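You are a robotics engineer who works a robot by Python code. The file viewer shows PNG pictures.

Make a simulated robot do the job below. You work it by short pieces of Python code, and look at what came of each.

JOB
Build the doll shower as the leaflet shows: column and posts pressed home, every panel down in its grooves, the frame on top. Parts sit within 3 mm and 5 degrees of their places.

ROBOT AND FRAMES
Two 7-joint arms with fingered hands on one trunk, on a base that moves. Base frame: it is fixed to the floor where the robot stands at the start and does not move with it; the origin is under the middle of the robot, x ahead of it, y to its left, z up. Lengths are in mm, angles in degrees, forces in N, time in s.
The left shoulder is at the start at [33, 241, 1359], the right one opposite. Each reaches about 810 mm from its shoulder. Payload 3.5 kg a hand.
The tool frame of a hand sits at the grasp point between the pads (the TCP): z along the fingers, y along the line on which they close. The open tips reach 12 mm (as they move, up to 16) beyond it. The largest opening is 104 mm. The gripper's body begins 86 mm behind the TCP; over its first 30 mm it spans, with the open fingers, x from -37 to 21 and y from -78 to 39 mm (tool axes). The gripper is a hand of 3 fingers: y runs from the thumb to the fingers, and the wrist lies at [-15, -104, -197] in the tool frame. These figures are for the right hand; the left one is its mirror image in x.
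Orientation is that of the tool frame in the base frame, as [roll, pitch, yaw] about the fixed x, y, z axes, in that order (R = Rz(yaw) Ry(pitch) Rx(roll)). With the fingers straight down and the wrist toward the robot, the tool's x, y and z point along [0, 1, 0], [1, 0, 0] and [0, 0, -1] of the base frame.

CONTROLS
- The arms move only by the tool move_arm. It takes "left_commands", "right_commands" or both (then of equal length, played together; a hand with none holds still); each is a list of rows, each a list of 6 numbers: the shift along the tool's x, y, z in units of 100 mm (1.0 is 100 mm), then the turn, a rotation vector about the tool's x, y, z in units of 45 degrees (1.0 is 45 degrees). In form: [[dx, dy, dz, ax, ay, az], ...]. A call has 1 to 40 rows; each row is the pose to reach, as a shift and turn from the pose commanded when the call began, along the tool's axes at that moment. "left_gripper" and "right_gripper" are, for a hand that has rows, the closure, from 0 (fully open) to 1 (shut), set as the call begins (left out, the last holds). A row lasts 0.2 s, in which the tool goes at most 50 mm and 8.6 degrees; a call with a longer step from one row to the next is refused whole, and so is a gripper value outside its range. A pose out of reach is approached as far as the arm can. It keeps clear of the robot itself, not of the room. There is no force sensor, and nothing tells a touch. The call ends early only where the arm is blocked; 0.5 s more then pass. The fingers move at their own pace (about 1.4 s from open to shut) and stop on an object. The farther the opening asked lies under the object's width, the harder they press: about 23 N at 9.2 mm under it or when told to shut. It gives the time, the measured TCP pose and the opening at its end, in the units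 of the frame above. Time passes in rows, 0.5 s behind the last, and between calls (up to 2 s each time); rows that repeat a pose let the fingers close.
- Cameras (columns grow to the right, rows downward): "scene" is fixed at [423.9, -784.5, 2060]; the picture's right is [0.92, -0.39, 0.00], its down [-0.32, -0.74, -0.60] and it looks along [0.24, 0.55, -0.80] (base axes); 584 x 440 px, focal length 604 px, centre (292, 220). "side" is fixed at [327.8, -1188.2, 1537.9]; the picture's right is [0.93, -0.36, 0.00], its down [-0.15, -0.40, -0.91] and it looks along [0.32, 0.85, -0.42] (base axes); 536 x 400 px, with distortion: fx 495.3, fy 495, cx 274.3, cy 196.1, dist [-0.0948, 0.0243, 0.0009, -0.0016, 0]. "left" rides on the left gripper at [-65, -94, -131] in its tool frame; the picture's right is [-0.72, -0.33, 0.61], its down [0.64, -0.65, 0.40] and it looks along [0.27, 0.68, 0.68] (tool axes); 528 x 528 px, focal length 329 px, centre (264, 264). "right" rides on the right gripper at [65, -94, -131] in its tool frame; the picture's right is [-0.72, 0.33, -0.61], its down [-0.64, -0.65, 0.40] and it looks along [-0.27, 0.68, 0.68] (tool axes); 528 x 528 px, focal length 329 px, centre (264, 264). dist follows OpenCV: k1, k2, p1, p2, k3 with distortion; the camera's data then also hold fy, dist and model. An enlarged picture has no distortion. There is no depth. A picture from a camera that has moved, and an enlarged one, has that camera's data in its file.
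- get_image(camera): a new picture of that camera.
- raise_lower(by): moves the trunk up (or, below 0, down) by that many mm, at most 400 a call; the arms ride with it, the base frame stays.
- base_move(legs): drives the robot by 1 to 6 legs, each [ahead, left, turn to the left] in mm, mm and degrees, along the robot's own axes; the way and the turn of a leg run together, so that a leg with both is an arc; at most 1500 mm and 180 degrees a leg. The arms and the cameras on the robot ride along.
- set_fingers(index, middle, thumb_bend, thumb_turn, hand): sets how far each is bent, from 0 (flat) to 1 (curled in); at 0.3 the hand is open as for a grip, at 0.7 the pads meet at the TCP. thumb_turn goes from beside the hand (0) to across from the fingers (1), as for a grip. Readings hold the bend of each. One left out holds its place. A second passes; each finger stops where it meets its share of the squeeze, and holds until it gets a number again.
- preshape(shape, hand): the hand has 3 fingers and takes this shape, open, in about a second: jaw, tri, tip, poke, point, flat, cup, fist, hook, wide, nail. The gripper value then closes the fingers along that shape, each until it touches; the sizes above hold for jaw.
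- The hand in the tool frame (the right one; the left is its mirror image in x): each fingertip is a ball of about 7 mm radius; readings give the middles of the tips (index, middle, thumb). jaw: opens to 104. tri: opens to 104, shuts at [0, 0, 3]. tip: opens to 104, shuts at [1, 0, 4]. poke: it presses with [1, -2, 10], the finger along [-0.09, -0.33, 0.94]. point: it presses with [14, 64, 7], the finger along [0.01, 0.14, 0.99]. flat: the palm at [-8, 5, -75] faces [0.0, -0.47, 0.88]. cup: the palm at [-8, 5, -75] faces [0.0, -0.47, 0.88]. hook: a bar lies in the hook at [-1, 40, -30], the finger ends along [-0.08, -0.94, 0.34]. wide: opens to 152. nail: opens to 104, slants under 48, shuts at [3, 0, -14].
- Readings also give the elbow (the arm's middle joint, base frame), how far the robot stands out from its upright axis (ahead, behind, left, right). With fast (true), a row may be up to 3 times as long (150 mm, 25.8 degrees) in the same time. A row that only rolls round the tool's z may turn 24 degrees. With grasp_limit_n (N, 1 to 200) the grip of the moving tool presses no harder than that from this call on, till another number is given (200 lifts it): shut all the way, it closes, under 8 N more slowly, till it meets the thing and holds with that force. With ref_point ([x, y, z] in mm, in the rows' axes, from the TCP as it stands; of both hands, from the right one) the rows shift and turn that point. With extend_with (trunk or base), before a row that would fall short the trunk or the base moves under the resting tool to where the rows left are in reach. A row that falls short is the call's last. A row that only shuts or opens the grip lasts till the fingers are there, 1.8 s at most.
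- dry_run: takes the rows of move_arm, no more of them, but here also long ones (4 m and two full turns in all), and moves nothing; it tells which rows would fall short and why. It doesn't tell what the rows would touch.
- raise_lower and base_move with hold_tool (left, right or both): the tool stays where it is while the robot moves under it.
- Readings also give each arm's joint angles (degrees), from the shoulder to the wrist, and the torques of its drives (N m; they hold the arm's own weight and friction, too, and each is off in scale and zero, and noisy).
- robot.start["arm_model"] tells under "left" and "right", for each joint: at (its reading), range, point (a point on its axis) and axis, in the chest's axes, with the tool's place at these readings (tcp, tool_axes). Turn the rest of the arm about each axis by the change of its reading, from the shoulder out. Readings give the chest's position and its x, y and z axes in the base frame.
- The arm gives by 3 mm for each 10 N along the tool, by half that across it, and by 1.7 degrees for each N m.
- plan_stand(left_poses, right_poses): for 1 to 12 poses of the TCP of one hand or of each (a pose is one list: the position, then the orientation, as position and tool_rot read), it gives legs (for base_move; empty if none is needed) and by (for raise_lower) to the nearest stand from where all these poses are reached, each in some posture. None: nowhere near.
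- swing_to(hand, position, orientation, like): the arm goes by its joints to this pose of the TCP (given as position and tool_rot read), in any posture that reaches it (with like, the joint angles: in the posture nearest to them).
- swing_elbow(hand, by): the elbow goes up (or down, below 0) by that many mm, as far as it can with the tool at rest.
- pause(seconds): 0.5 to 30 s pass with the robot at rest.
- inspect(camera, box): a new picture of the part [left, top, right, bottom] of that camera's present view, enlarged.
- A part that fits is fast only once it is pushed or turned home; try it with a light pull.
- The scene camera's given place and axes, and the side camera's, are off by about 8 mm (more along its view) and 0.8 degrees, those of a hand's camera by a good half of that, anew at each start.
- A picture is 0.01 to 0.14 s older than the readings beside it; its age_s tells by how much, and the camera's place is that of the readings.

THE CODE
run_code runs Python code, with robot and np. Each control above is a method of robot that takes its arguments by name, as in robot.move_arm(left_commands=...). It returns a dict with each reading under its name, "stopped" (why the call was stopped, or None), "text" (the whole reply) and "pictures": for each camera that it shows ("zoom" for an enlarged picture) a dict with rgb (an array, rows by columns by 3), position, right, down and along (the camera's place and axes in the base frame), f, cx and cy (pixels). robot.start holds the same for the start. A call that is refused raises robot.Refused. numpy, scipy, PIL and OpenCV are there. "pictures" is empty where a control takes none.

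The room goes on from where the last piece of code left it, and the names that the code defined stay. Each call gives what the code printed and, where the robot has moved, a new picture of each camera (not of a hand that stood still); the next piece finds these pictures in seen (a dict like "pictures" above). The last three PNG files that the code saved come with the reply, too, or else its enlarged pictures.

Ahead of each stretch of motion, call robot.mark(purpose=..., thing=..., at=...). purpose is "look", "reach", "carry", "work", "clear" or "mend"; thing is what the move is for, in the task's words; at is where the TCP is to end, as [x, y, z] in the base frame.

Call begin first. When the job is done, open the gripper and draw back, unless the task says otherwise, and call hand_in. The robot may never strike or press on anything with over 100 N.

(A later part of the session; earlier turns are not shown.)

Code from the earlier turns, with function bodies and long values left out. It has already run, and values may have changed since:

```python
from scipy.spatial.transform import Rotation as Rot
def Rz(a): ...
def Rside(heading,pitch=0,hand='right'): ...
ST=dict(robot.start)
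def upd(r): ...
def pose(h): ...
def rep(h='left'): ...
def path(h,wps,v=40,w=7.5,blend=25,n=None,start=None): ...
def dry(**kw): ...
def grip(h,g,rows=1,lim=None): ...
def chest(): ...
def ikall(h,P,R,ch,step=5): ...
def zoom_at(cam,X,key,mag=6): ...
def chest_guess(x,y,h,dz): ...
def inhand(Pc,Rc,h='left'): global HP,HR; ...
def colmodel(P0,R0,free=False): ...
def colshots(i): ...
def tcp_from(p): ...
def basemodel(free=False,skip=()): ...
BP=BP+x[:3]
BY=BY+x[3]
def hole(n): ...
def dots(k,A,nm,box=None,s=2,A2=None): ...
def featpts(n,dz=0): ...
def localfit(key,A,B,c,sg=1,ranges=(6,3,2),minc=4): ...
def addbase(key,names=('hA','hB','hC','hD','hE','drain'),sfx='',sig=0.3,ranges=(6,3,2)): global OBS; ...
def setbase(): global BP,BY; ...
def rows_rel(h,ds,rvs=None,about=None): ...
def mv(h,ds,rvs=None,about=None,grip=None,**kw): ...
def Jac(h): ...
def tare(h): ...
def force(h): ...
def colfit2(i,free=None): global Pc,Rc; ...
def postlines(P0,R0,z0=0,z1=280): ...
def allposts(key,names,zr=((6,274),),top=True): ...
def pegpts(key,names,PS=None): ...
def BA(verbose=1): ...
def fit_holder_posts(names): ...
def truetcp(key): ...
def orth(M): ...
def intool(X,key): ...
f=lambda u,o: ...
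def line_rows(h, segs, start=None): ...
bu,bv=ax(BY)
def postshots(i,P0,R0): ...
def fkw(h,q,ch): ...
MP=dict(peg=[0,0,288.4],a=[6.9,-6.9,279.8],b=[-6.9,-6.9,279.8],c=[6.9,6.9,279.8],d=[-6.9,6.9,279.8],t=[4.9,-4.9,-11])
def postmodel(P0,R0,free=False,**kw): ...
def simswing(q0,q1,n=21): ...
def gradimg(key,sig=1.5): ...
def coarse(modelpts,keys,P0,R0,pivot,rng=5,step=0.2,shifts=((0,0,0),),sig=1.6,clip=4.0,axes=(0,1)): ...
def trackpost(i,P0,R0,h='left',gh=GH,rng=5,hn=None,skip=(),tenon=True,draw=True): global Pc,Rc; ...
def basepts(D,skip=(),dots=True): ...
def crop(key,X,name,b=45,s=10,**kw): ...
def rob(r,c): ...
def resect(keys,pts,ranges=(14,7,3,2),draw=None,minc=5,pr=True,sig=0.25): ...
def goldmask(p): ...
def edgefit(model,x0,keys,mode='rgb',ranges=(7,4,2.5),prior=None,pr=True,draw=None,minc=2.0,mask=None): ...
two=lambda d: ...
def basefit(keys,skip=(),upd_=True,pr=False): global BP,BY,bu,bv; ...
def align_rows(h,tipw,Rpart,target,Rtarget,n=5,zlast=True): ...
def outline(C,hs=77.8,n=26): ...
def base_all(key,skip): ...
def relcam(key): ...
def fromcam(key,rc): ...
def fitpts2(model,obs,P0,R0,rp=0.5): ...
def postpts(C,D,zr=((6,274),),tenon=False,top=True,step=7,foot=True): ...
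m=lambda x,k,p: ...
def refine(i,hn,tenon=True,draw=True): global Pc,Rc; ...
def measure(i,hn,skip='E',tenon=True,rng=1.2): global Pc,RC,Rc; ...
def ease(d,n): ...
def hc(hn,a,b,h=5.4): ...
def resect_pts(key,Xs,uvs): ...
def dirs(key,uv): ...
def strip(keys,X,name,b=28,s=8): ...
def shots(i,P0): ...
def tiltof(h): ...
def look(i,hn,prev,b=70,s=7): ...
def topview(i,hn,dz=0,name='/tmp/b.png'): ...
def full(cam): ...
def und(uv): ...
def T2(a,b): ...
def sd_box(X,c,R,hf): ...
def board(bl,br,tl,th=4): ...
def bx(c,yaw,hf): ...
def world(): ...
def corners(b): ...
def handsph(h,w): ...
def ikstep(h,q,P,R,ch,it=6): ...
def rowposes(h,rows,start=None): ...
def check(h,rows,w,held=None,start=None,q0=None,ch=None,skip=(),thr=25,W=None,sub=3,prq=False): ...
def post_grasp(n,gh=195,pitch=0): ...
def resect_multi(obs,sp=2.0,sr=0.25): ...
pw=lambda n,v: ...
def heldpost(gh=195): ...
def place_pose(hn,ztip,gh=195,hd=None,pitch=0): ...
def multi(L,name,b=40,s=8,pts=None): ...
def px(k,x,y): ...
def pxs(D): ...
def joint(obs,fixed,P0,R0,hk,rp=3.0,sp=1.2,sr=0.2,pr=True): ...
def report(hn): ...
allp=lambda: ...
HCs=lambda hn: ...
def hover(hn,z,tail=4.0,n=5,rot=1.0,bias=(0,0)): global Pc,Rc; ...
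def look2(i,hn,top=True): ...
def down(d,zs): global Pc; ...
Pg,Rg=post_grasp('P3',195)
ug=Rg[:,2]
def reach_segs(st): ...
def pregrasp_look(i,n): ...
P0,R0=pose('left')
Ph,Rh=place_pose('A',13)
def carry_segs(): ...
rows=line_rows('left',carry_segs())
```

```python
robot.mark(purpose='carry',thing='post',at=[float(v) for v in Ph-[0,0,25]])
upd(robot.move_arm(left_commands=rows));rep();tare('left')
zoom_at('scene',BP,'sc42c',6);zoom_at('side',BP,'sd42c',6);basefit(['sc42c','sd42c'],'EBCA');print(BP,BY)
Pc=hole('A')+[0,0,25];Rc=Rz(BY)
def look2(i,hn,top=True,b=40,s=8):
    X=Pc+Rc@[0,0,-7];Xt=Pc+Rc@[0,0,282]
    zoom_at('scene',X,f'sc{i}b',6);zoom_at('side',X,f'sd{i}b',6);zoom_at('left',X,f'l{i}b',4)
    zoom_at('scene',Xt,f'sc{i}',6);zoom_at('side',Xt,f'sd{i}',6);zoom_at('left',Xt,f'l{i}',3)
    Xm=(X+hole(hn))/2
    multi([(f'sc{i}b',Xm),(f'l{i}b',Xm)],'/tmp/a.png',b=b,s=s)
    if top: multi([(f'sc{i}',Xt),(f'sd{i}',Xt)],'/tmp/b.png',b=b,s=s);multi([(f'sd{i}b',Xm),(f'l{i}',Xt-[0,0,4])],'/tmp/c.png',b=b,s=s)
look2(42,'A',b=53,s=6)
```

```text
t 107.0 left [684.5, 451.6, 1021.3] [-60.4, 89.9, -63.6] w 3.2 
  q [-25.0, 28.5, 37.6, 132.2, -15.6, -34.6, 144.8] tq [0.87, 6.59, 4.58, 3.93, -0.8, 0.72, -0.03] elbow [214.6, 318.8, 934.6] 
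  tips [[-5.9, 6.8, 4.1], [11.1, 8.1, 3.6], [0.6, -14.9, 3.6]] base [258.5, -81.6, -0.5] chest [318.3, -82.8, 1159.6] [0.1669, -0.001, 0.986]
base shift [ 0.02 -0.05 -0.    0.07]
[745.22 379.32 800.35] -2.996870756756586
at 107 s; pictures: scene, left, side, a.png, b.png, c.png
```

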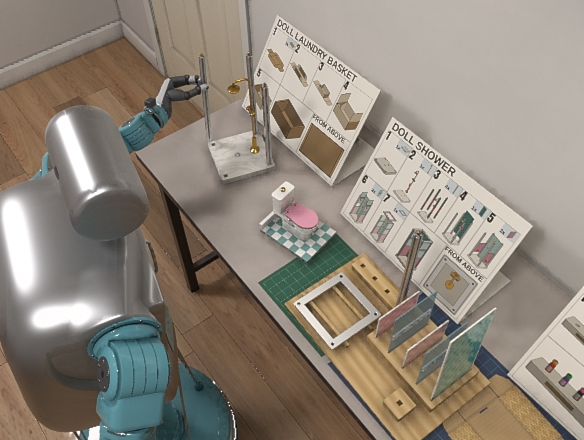

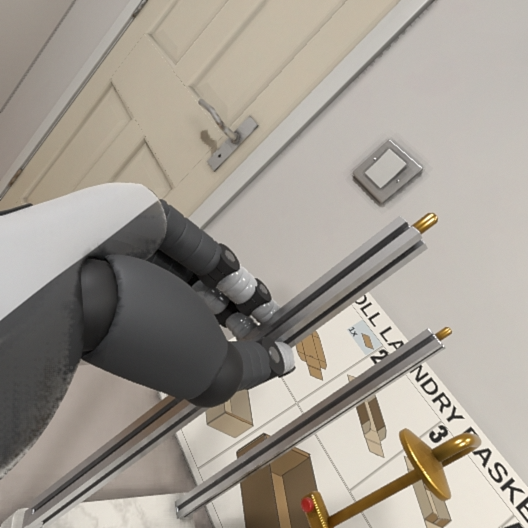

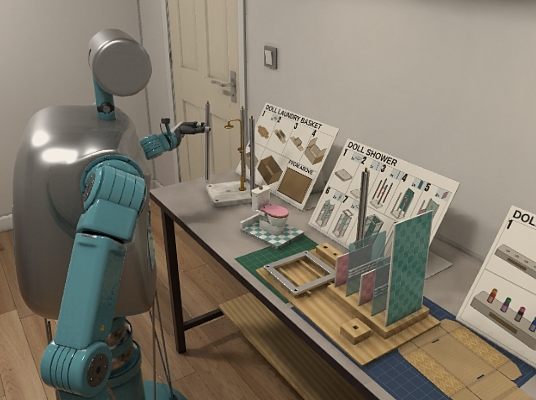

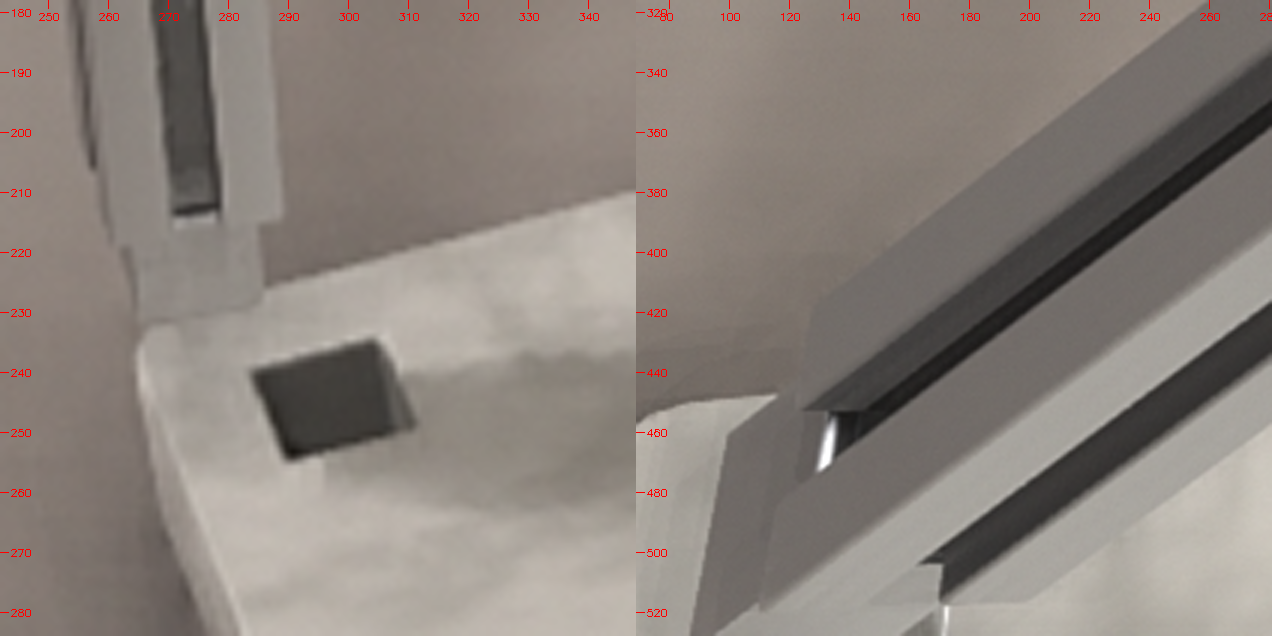

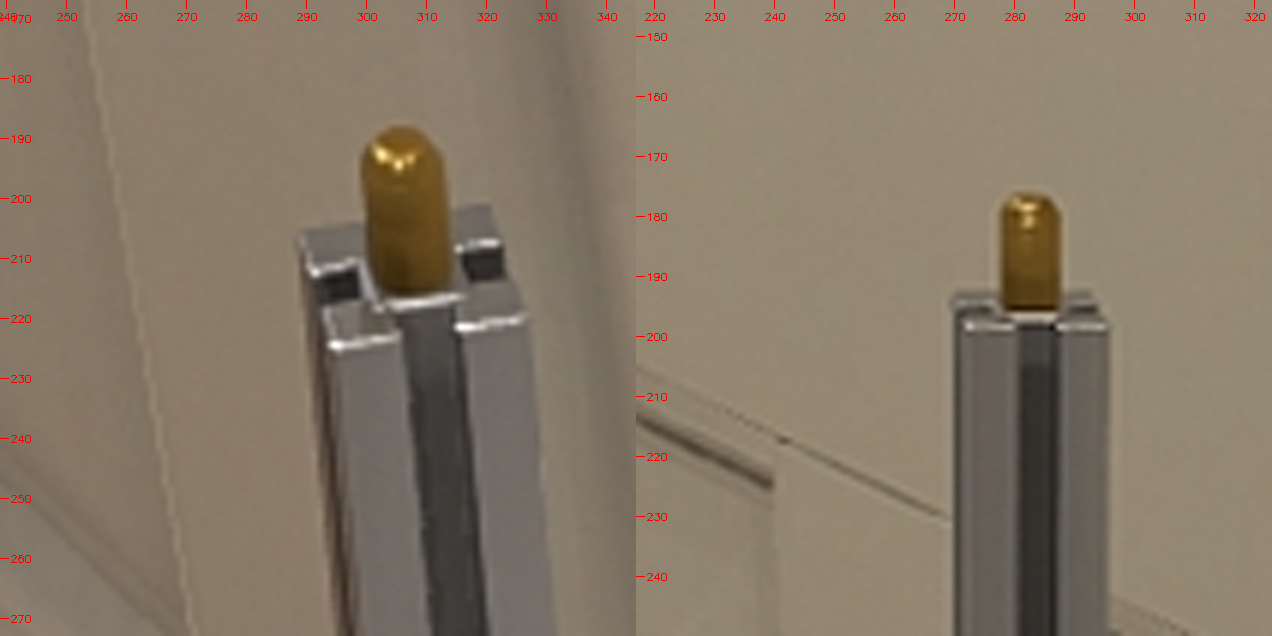

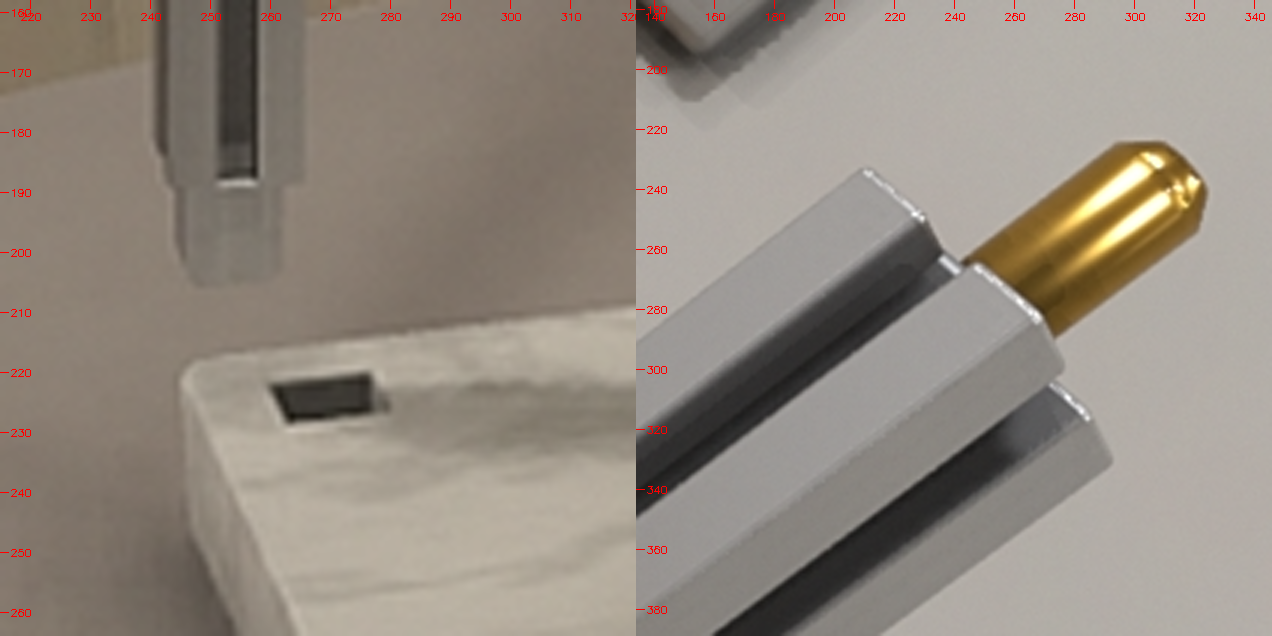

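```python
obs=pxs({'sc42b':dict(s_mm=(119,249),s_pm=(283,216),t_mm=(140,322),t_pm=(264,303)),'sd42b':dict(s_pm=(305,183),s_mm=(167,186)),
 'sc42':dict(b=(330,349),a=(526,320),d=(298,233),c=(491,204)),'sd42':dict(b=(962,329),a=(1109,327),d=(951,296)),
 'l42b':dict(g_mp=(801,410),s_mm=(757,612),g_pm=(941,602),s_pm=(1035,600),t_mp=(728,436)),'l42':dict(d=(865,167),b=(1046,319),a=(1114,460))})
Pc,Rc=joint(obs,{},Pc,Rc,'l42b');report('A');inhand(Pc,Rc)
zoom_at('left',hole('B')+[0,0,270],'l42d',4);zoom_at('left',hole('B'),'l42e',4)
PB=[hole('B')+Rz(BY)@MP[k] for k in ['a','b','c','d','s_mm','s_mp','s_pm','g_mp']]
multi([('l42e',hole('B')),('l42d',hole('B')+[0,0,280])],'/tmp/d.png',pts=PB)
```

```text
sc42b [-2.1 -0.   1.2  0.5  0.8  0.  -0.3 -0.9]
   sd42b [-0.7  1.2  0.1  2.3]
   sc42 [ 1.4  0.1  1.1  0.  -0.7 -0.4 -0.5 -0.3]
   sd42 [ 1.7 -0.3 -0.7  0.4 -0.8 -0.8]
   l42b [-5.2 -0.5  0.3  1.5 -1.1  1.4  0.5 -0.8  0.5 -0.6]
   l42 [ 0.2 -0.6 -1.6 -0.1  0.8  2.5]
  cam [ 0.96 -0.22 -0.26  0.18  0.29  0.1 ]
tip-hole [-9.53  1.34 15.57] rpy [-0.44  3.29 -3.21]
in tool [193.39  -3.31  -8.62] [-1.    0.    0.06] [ 0.06 -0.05  1.  ]
  tip in part [  0.54   9.54 199.72] 9.6
  tip in part [  0.97  10.92 182.73] 11.0
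  tip in part [  1.56 -12.12 193.14] 12.2
at 107 s; pictures: d.png
```

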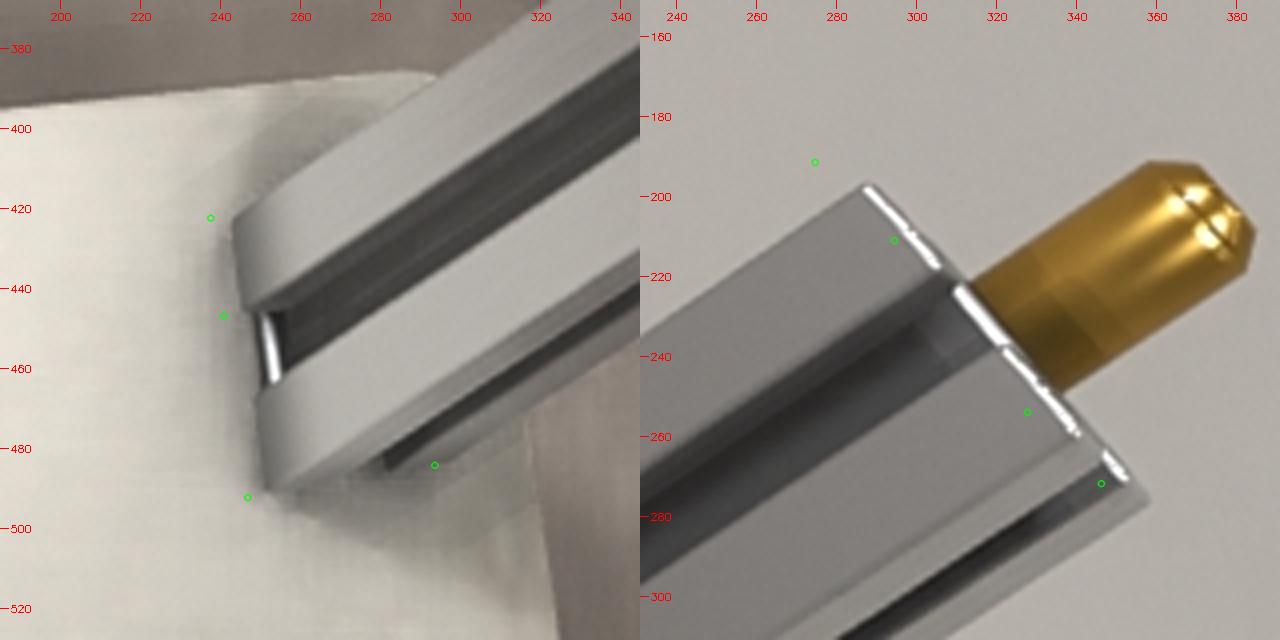

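```python
TOPOFF=np.array([1.0,-0.3,0])
pb=lambda hn,k:hole(hn)+Rz(BY)@MP[k]+(TOPOFF if MP[k][2]>100 else 0)
fx={'l42e':[(pb('B','s_mp'),px('l42e',232,222)),(pb('B','g_mp'),px('l42e',243,312)),(pb('B','s_mm'),px('l42e',266,494))],
    'l42d':[(pb('B','d'),px('l42d',866,181)),(pb('B','b'),px('l42d',1086,437)),(pb('B','a'),px('l42d',1150,501))]}
Pc,Rc=joint(obs,fx,Pc,Rc,'l42b',sp=2,sr=0.3);report('A');inhand(Pc,Rc)
```

```text
sc42b [-2.6  0.1  0.7  0.8  0.3  0.3 -0.7 -0.5]
   sd42b [-1.2  2.3 -0.4  3.3]
   sc42 [ 1.2 -0.4  0.9 -0.4 -0.8 -0.8 -0.6 -0.6]
   sd42 [ 1.6  0.8 -0.8  1.4 -0.8  0.3]
   l42b [-4.7 -0.4  0.3  1.7 -0.9  1.6  0.9 -0.5  2.4 -1.3]
   l42 [ 0.3 -1.4 -1.   0.1  2.7  3.3]
   l42e [-1.2 -4.7 -0.1  0.3  0.3  0.3]
   l42d [-0.4 -0.2 -2.6 -1.1  1.9  1.5]
  cam [ 2.25 -1.37  1.75 -0.12 -0.13  0.15]
tip-hole [-9.59  1.74 15.11] rpy [-0.52  3.31 -3.33]
in tool [193.85  -2.9   -8.67] [-1.    0.    0.06] [ 0.06 -0.05  1.  ]
  tip in part [  0.47   8.86 200.2 ] 8.9
  tip in part [  0.9   10.26 183.21] 10.3
  tip in part [  1.54 -12.78 193.59] 12.9
at 107 s; pictures: none, as the robot has not moved
```

```python
Rc=Rot.from_rotvec(np.radians(-0.2*bv)).as_matrix()@Rc
hover('A',5.0);rep();force('left');look2(43,'A')
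```

```text
move [  9.55  -1.74 -10.11] [ 0.25 -3.15  3.32]
t 108.9 left [682.1, 448.9, 1011.5] [3.7, 86.9, 3.4] w 3.3 
  q [-20.5, 21.4, 35.0, 131.4, -22.8, -32.5, 144.5] tq [0.31, 5.98, 4.11, 4.36, -0.74, 0.76, 0.0] elbow [223.3, 287.5, 906.7] 
  tips [[-5.4, 7.2, 4.2], [11.7, 8.5, 4.1], [0.9, -14.6, 3.1]] base [258.5, -81.6, -0.5] chest [318.6, -82.2, 1159.5] [0.1668, -0.001, 0.986]
  force on the world ~ [-3.2 -2.4 -0.7] res [ 0.1 -0.1 -0.1  0.   0.  -0.   0. ]
at 109 s; pictures: scene, left, side, a.png, b.png, c.png
```

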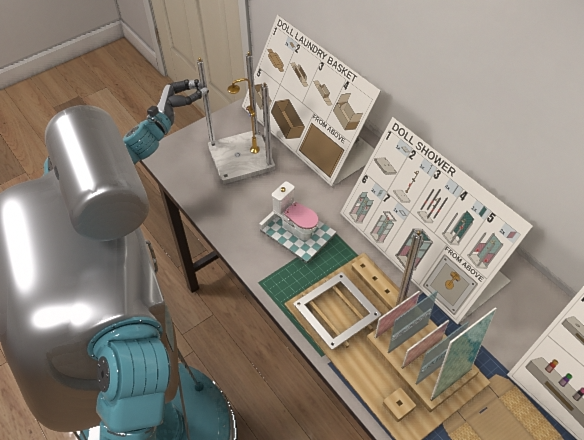

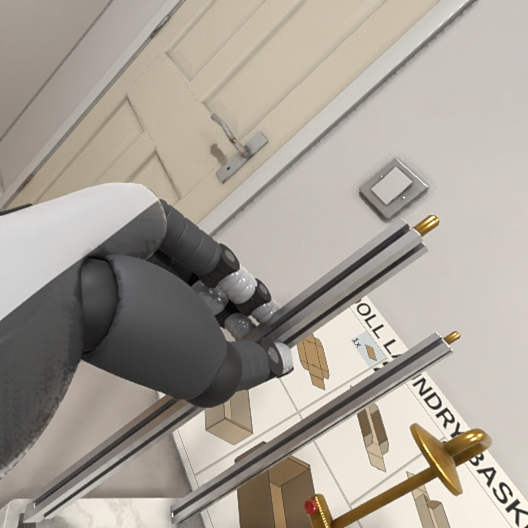

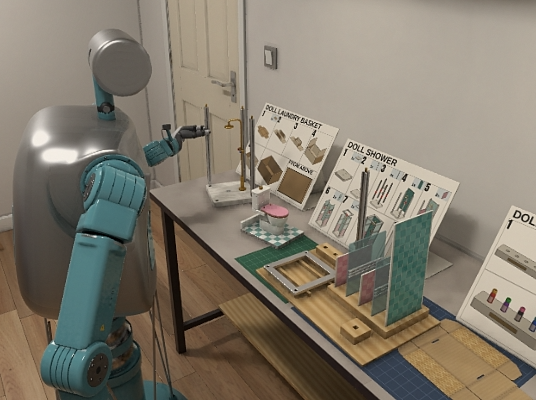

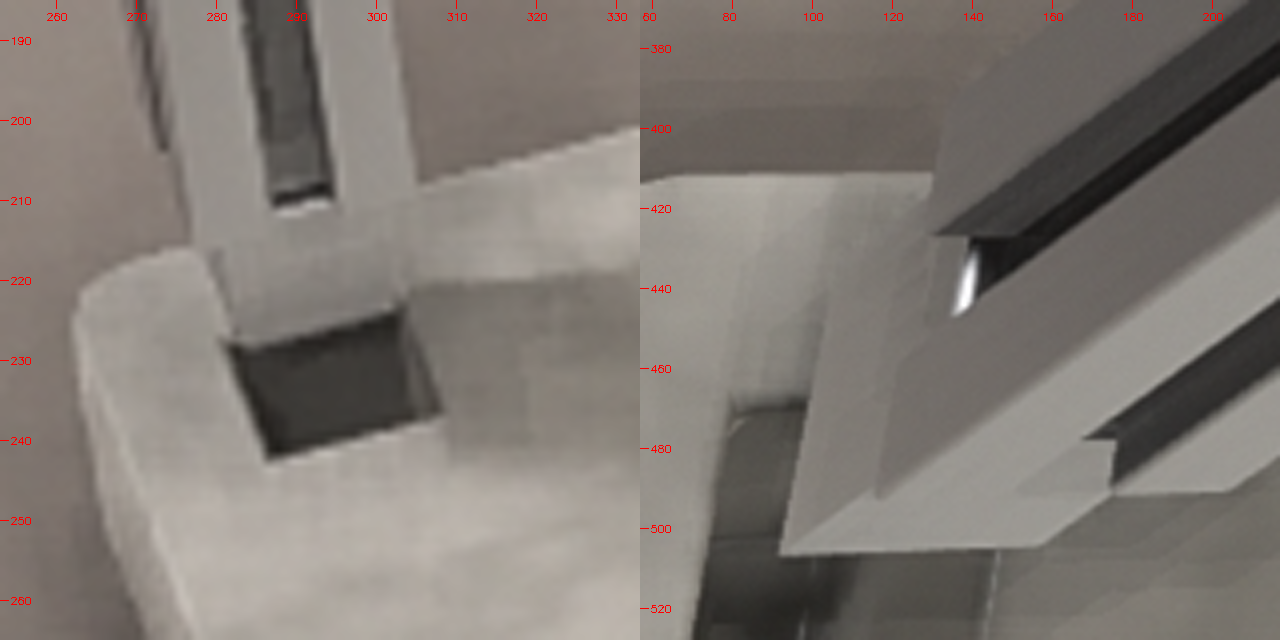

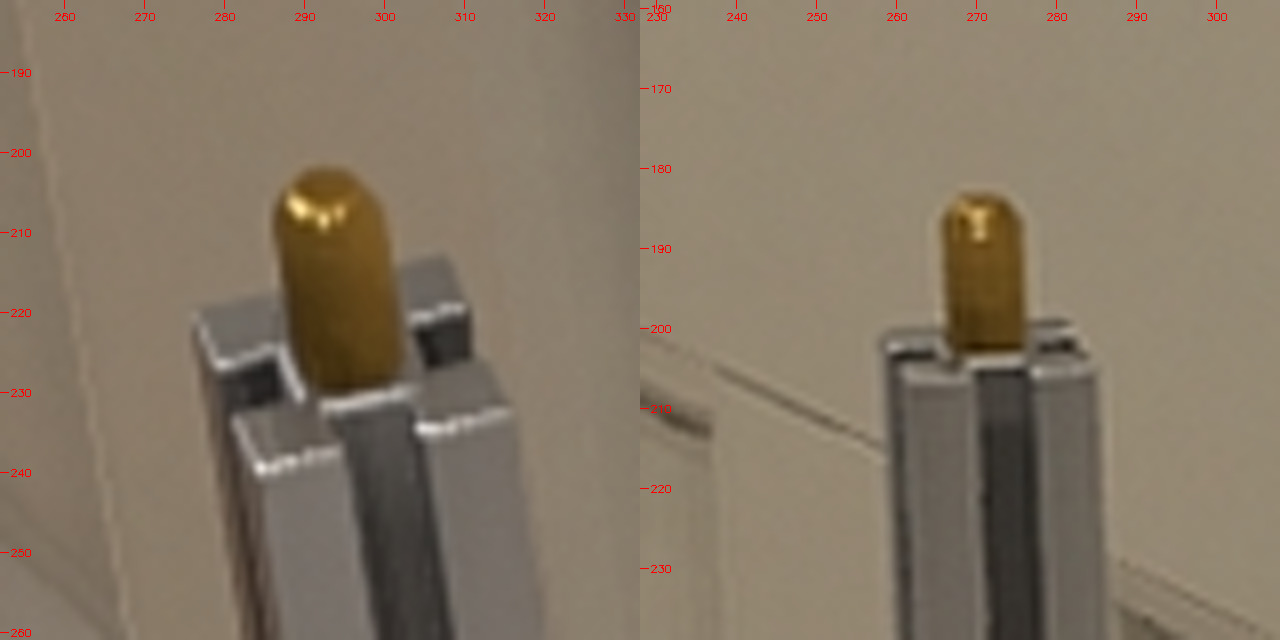

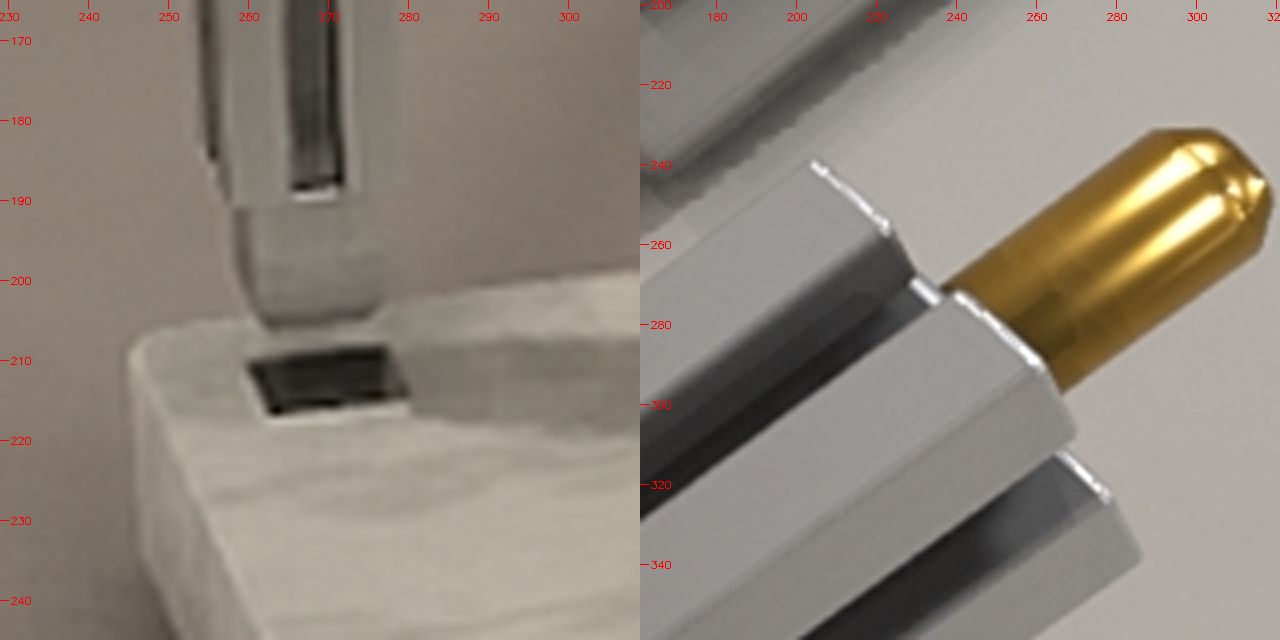

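```python
obs=pxs({'sc43b':dict(t_mm=(238,347),t_pm=(400,305),s_mm=(198,245)),'sd43b':dict(s_mm=(228,208),t_mm=(256,314),t_pm=(388,305)),
 'sc43':dict(b=(256,475),a=(513,411),d=(192,316),c=(446,256)),'sd43':dict(b=(906,378),a=(1099,370),d=(881,336)),
 'l43b':dict(t_mm=(779,555),t_pm=(1040,545),g_mp=(930,236),g_pm=(1113,492),s_pm=(1228,490),s_mm=(875,499)),'l43':dict(d=(813,158),b=(1046,366),a=(1143,556))})
fx={'l43b':[(hc('A',-1,1),px('l43b',730,408))]*2}
Pc,Rc=joint(obs,fx,Pc,Rc,'l43b',sp=2,sr=0.3);report('A')
multi([('sc43b',hole('A')+[0,0,6]),('l43b',hole('A')+[0,0,4])],'/tmp/a.png',pts=allp()+HCs('A'))
multi([('sd43b',hole('A')+[0,0,6])],'/tmp/b.png',pts=allp()+HCs('A'))
```

```text
sc43b [ 0.7 -0.1 -0.9  0.5 -0.3  3.2]
   sd43b [-0.5  1.  -0.4  1.9 -2.8  0.5]
   sc43 [ 0.2 -0.2  0.4  1.  -0.2 -0.9  0.4 -0.4]
   sd43 [ 0.9  1.  -0.9 -0.4 -1.1 -1.5]
   l43b [ 4.  -1.9  0.4 -1.9 -2.4 -0.5  0.1  1.4  5.6  0.4  0.1  1.9]
   l43 [ 0.1 -0.5 -0.6 -0.3  0.5  1.9]
   l43b [-0.4  0.  -0.4  0. ]
  cam [ 1.26 -0.28 -1.85  0.35  0.28  0.12]
tip-hole [-0.66  2.62  5.77] rpy [ 0.92  0.33 -0.48]
at 109 s; pictures: a.png, b.png
```

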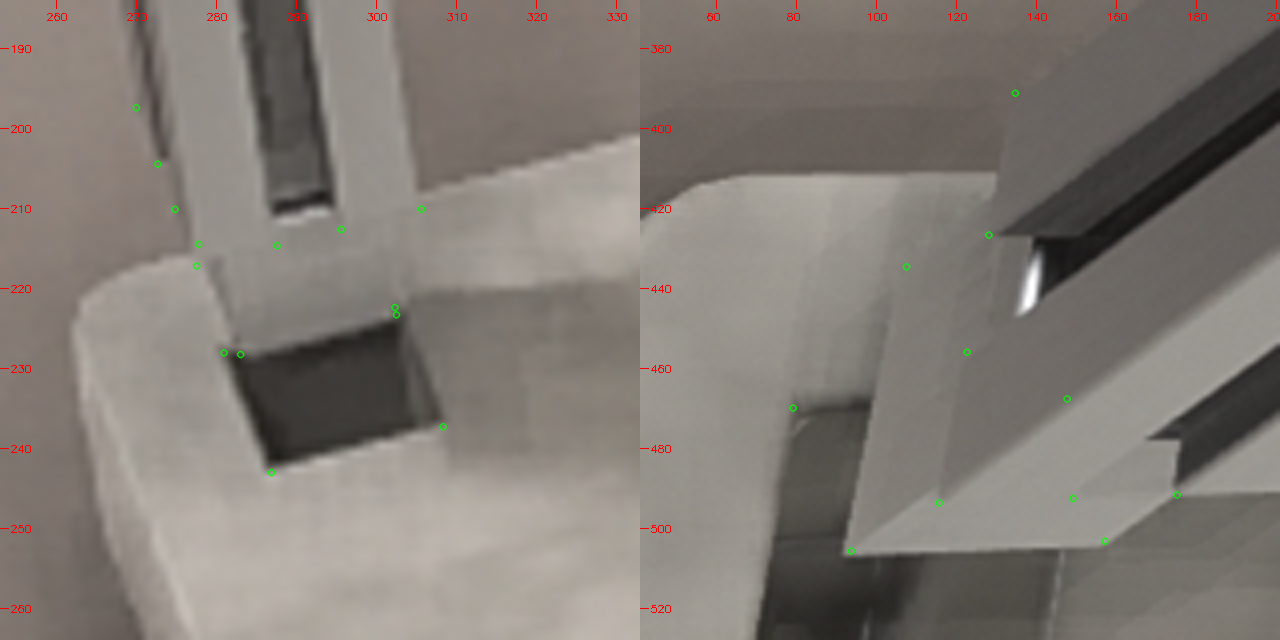

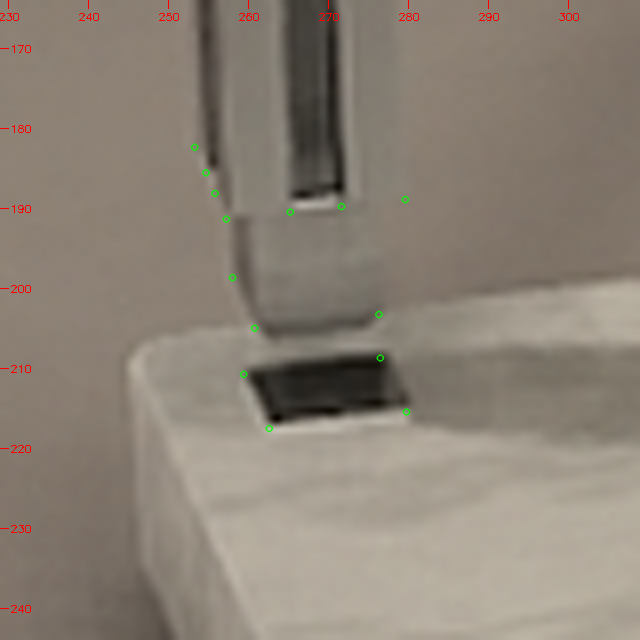

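```python
hover('A',1.3,tail=2.0,n=3,rot=0.7);rep();force('left');look2(44,'A',top=False)
multi([('sd44b',hole('A')+[0,0,6])],'/tmp/b.png')
```

```text
move [ 0.66 -2.62 -4.47] [-0.66 -0.19  0.33]
t 110.2 left [681.6, 447.8, 1005.9] [-9.4, 86.8, -9.1] w 3.3 
  q [-19.7, 20.1, 34.5, 130.8, -23.6, -32.0, 144.6] tq [1.32, 5.94, 3.67, 4.34, -0.79, 0.77, -0.01] elbow [224.1, 277.3, 906.4] 
  tips [[-5.4, 7.2, 4.2], [11.7, 8.5, 4.1], [0.9, -14.6, 3.1]] base [258.5, -81.6, -0.5] chest [318.7, -82.2, 1159.5] [0.1668, -0.001, 0.986]
  force on the world ~ [-0.4 -1.7 -0.5] res [ 0.7 -0.5 -0.3  0.1 -0.1 -0.1  0.1]
at 110 s; pictures: scene, left, side, a.png, b.png
```

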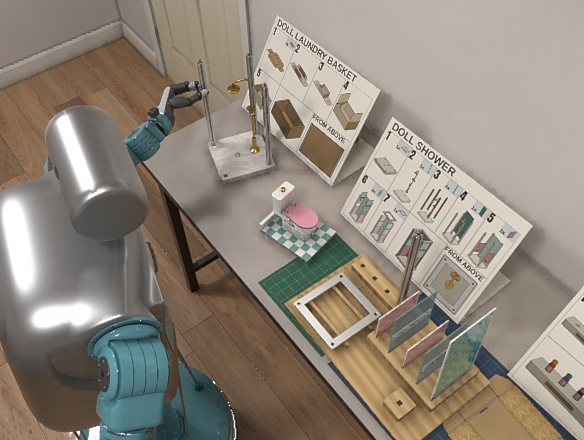

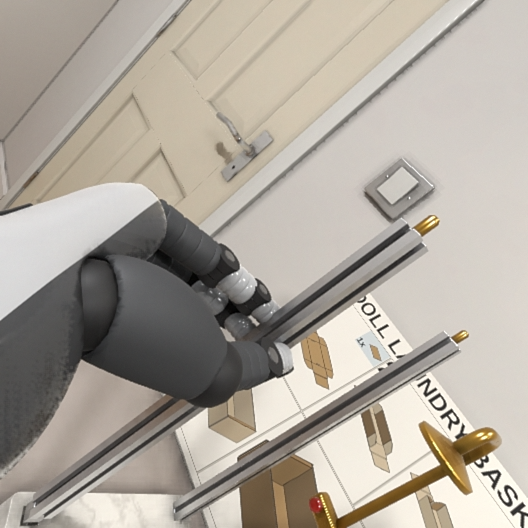

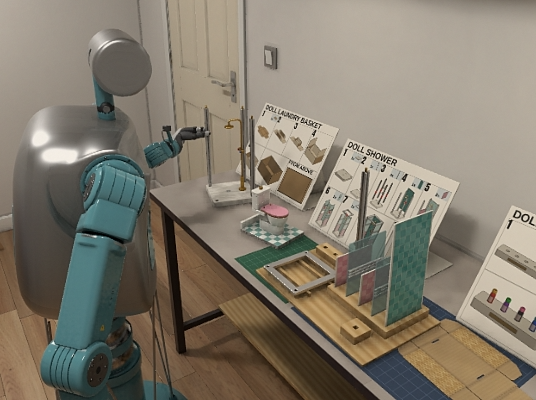

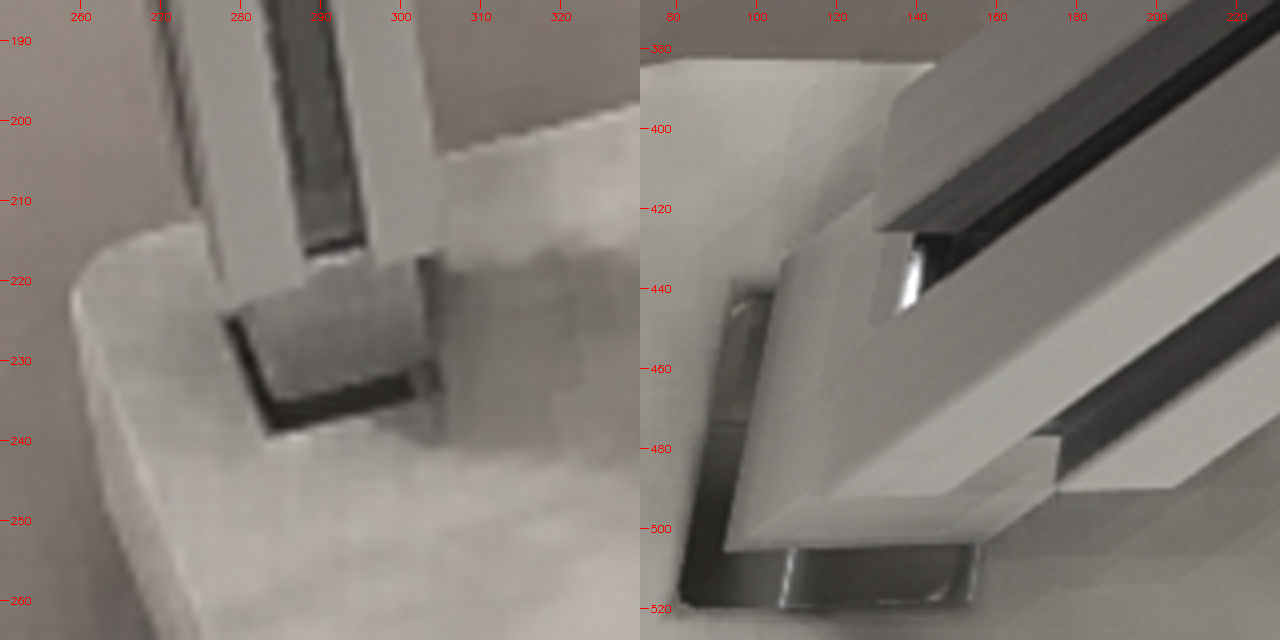

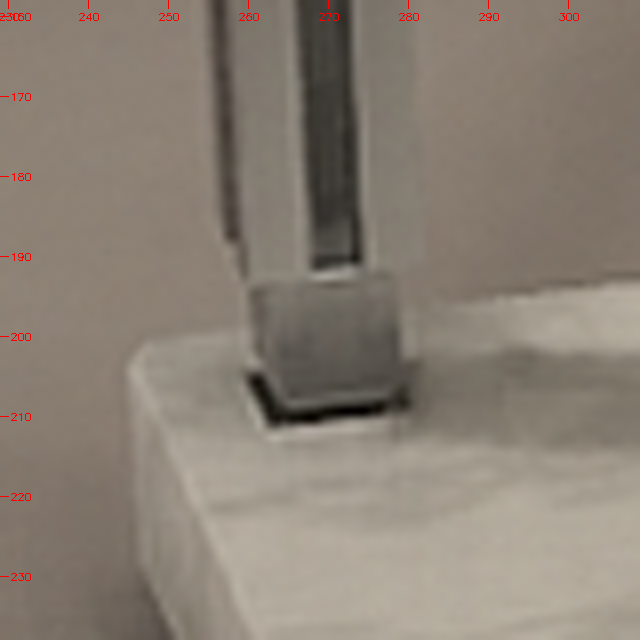

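```python
tare('left')
d=Rz(BY)@np.array([0,-0.6,0.]);mv('left',[d*min(1,(j+1)/2)-[0,0,z] for j,z in enumerate((0.7,2,3.5,5))]);F=force('left')
if F[2]>-2:
    robot.mark(purpose='work',thing='post',at=[682,448,993])
    tare('left');mv('left',[[0,0,-z] for z in (2,5,8,11,14,16,17)]);rep();force('left')
Pc=hole('A');Rc=Rz(BY);look2(45,'A',top=False);topview(45,'A')
```

```text
force on the world ~ [-1.9 -0.5 -0.3] res [-0.2  0.1  0.2 -0.1  0.1  0.1  0. ]
t 112.9 left [682.3, 447.9, 992.5] [-0.9, 86.0, -0.7] w 3.3 
  q [-18.3, 16.8, 34.1, 128.3, -26.4, -27.5, 144.4] tq [-4.18, 1.13, -1.71, -1.59, 0.61, -1.32, -0.73] elbow [226.1, 260.1, 892.8] 
  tips [[-6.6, 7.0, 4.6], [11.5, 8.7, 3.8], [-0.9, -13.7, 3.0]] base [258.5, -81.6, -0.5] chest [318.5, -82.6, 1159.9] [0.1659, -0.0018, 0.9861]
  force on the world ~ [  1.   -3.5 -17.1] res [ 0.8 -0.4 -0.3  0.7  0.3 -0.4 -0.1]
at 113 s; pictures: scene, left, side, a.png, b.png
```

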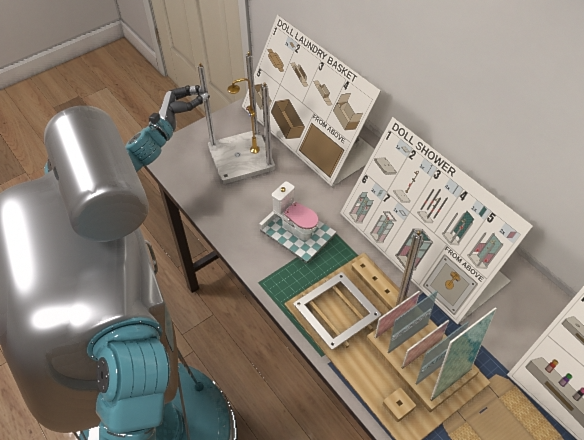

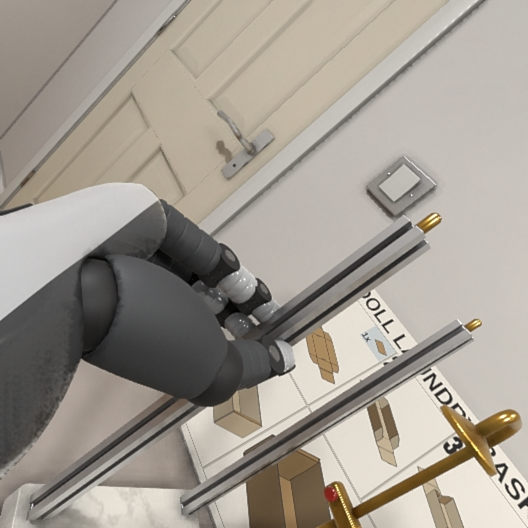

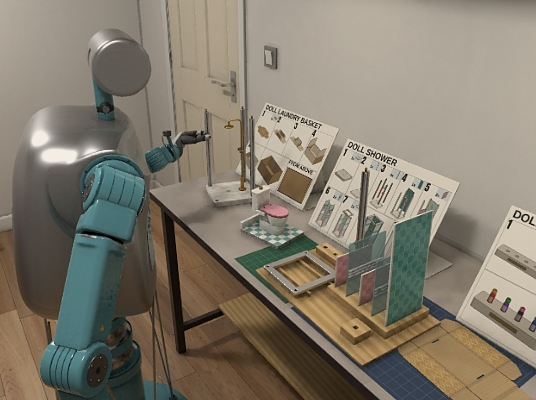

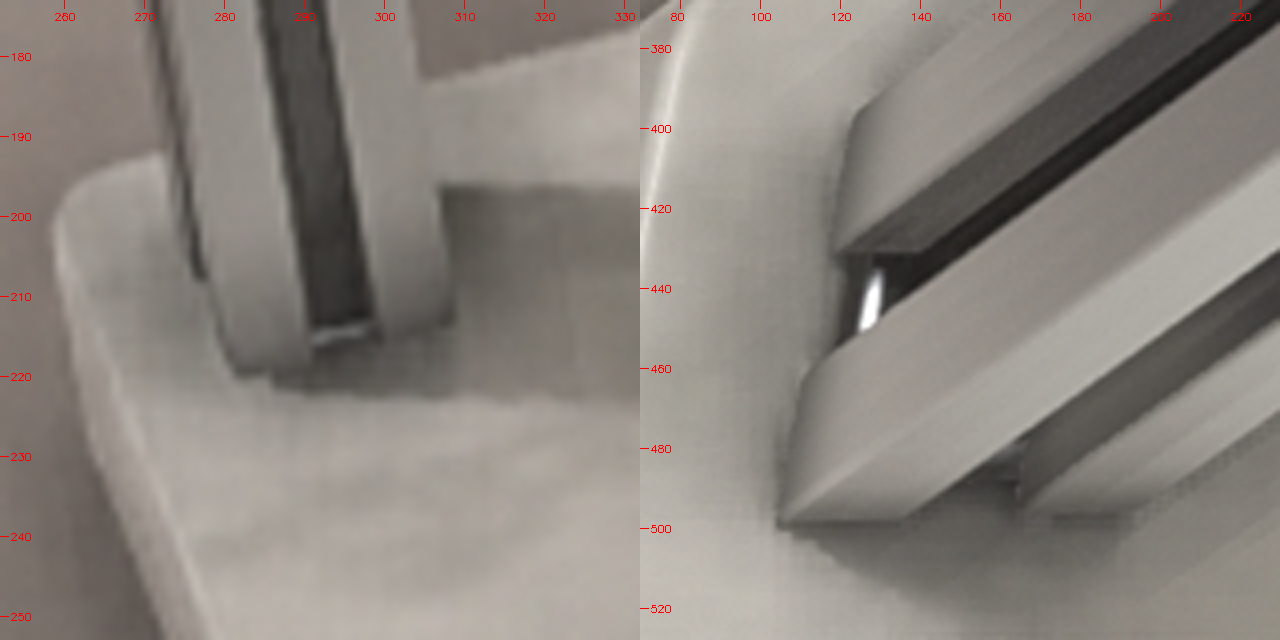

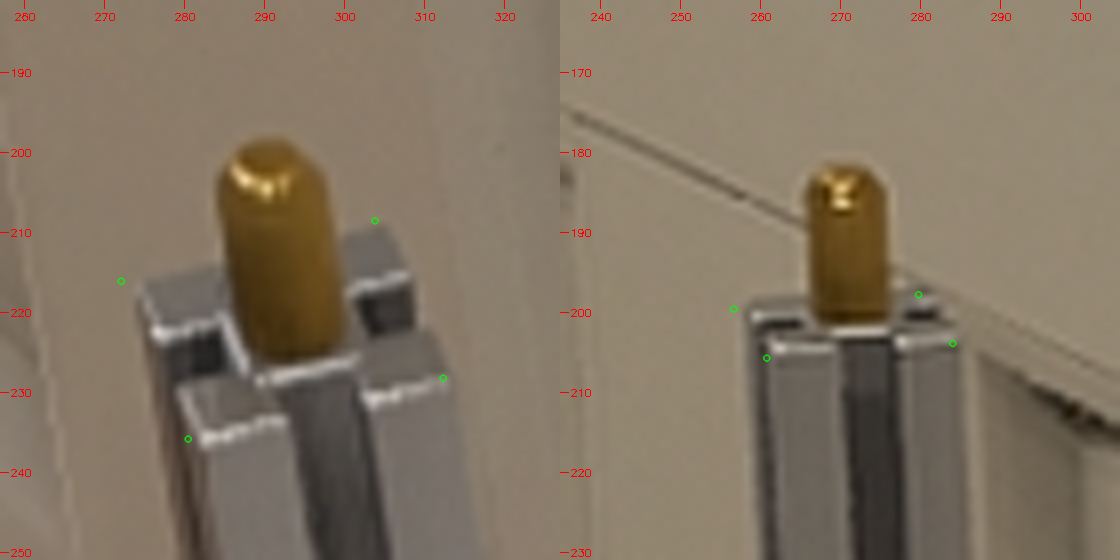

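```python
mv('left',[[0,0,z] for z in (3,7,10,12)]);rep();force('left')
look2(46,'A',top=False)
PLACED=['A','B','C']
Pn,Rn=pose('left');Pg,Rg=post_grasp('P4',195);ug=Rg[:,2];st=(Pn-[0,0,3],Rn)
def reach_segs(st): return [([(st[0]-bu*36,st[1]),(np.array([655,375,995]),Rside(-22,0,'left')),(np.array([735,235,1010]),Rside(-40,0,'left')),(np.array([820,60,1035]),Rside(-58,0,'left')),(Pg-ug*105+[0,0,14],Rg),(Pg-ug*27,Rg)],dict(v=42,w=7,blend=18))]
rows=line_rows('left',reach_segs(st),start=st)
q=check('left',rows,33,start=st,prq=True,thr=35)
rows2=path('left',[(Pg,Rg)],start=(Pg-ug*27,Rg));check('left',rows2,33,start=(Pg-ug*27,Rg),q0=q,thr=35)
r=dry(left=rows)
```

```text
t 114.0 left [683.0, 447.2, 994.5] [-11.5, 86.8, -11.1] w 3.2 
  q [-19.2, 18.4, 34.1, 129.6, -24.8, -30.2, 144.4] tq [2.33, 7.58, 5.08, 5.39, -0.89, 1.0, 0.1] elbow [223.4, 269.7, 897.7] 
  tips [[-4.5, 7.2, 5.0], [11.5, 8.7, 3.8], [1.3, -13.4, 3.6]] base [258.5, -81.6, -0.5] chest [319.2, -82.2, 1159.2] [0.1677, -0.0009, 0.9858]
  force on the world ~ [3.4 2.5 3.8] res [-0.2  0.5 -0.1  0.1  0.  -0.1 -0. ]
    3 [649. 428. 993.] [-30.  18.  38. 134. -21. -22. 147.] el [177. 268. 925.] err 0.0
    6 [669. 351. 998.] [-38.  29.  35. 136. -15. -14. 148.] el [167. 320. 967.] err 0.0
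    9 [ 730.  243. 1009.] [-23.  42.  16. 137. -14. -22. 147.] el [245. 365. 956.] err 0.0
    12 [ 785.  133. 1025.] [  6.  46. -11. 133. -10. -31. 142.] el [355. 372. 941.] err 0.0
    15 [ 836.   20. 1032.] [ 32.  37. -34. 120.  -2. -31. 135.] el [457. 328. 934.] err 0.0
    18 [ 883.  -95. 1022.] [ 49.  24. -49.  98.   4. -21. 130.] el [537. 262. 950.] err 0.0
    21 [ 913. -196. 1007.] [ 56.   7. -52.  76.   1. -14. 127.] el [570. 169. 959.] err 0.0
    22 [ 915. -205. 1005.] [ 56.   5. -52.  74.   0. -14. 127.] el [571. 160. 959.] err 0.0
check 22 rows: postA/finger 7@1, postA/thumb 12@1, P4/thumb 19@22, P4/finger 20@22, tank/fore 32@19 | q end [ 56.   5. -52.  74.   0. -14. 127.] err 0.0
check 2 rows: P4/thumb 9@2, P4/finger 11@2 | q end [ 57.  -1. -51.  67.  -2. -12. 126.] err 0.0
dry: every row is in reach
left fingertips at the last pose, as now bent (base frame): [[922.0, -207.0, 1012.0], [924.0, -205.0, 995.0], [901.0, -210.0, 1006.0]]
at 114 s; pictures: scene, side, a.png
```

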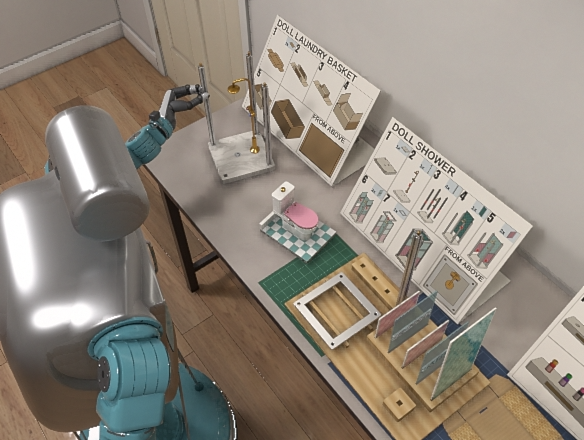

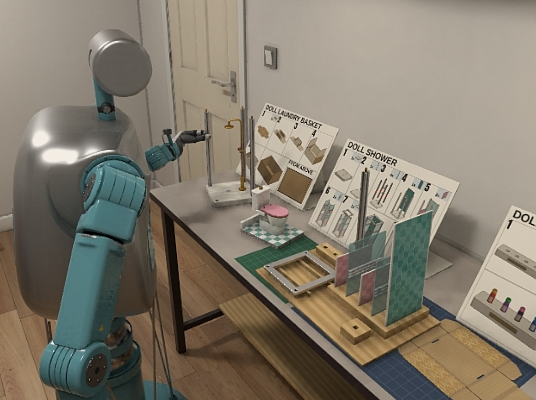

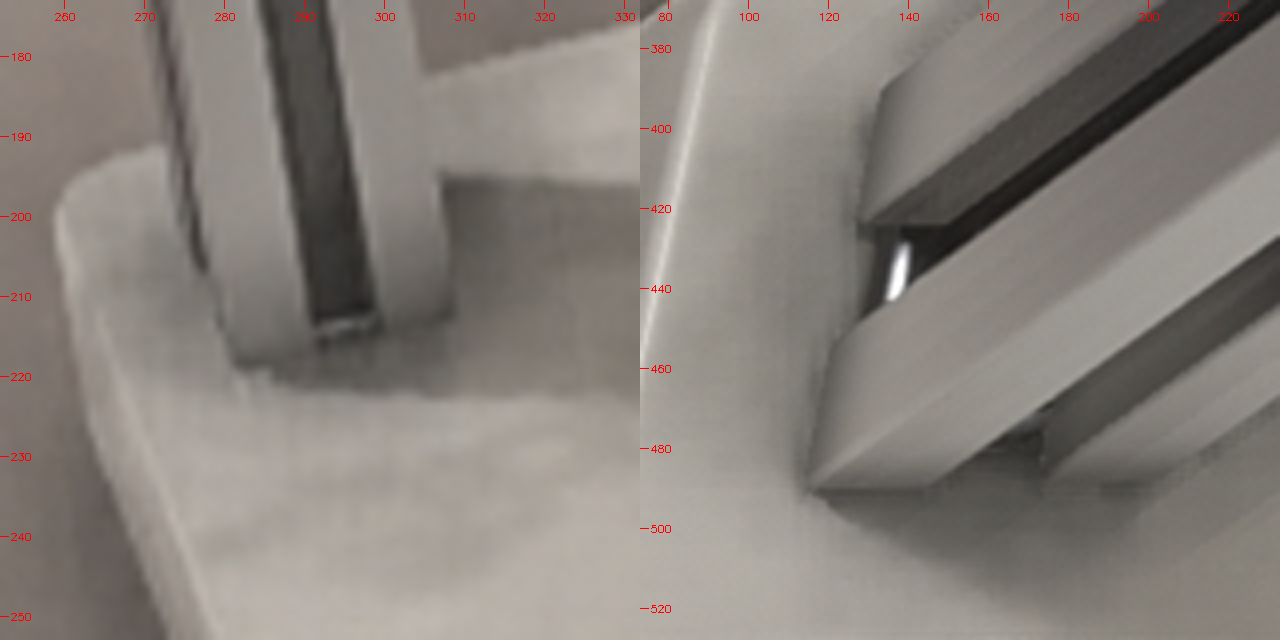

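```python
mv('left',[[0,0,-1.5],[0,0,-3]])
robot.mark(purpose='clear',thing='post',at=[647,449,992])
grip('left',0.65)
robot.mark(purpose='reach',thing='post',at=[float(v) for v in Pg])
def reach_segs(st): return [([(st[0]-bu*40,st[1]),(np.array([650,375,995]),Rside(-22,0,'left')),(np.array([735,235,1010]),Rside(-40,0,'left')),(np.array([820,60,1035]),Rside(-58,0,'left')),(Pg-ug*105+[0,0,14],Rg),(Pg-ug*27,Rg)],dict(v=40,w=7,blend=14))]
rows=line_rows('left',reach_segs(pose('left')))
check('left',rows,35,thr=20)
upd(robot.move_arm(left_commands=rows));rep()
pregrasp_look(47,'P4')
```

```text
check 23 rows: postA/finger 10@1, postA/thumb 12@1, P4/thumb 19@23 | q end [ 56.   5. -52.  74.   0. -14. 127.] err 0.0
t 122.3 left [915.6, -203.6, 1007.5] [20.1, 89.7, -56.7] w 35.5 
  q [55.8, 4.7, -51.5, 73.8, 0.4, -13.8, 126.5] tq [13.11, -3.1, 4.61, 4.44, -0.39, 0.7, -0.09] elbow [568.8, 160.0, 961.9] 
  tips [[-5.2, 26.1, 3.7], [10.8, 24.8, 3.7], [-0.5, -27.4, 4.2]] base [258.5, -81.6, -0.5] chest [319.1, -82.3, 1159.2] [0.1676, -0.001, 0.9858]
at 122 s; pictures: scene, left, side, a.png
```

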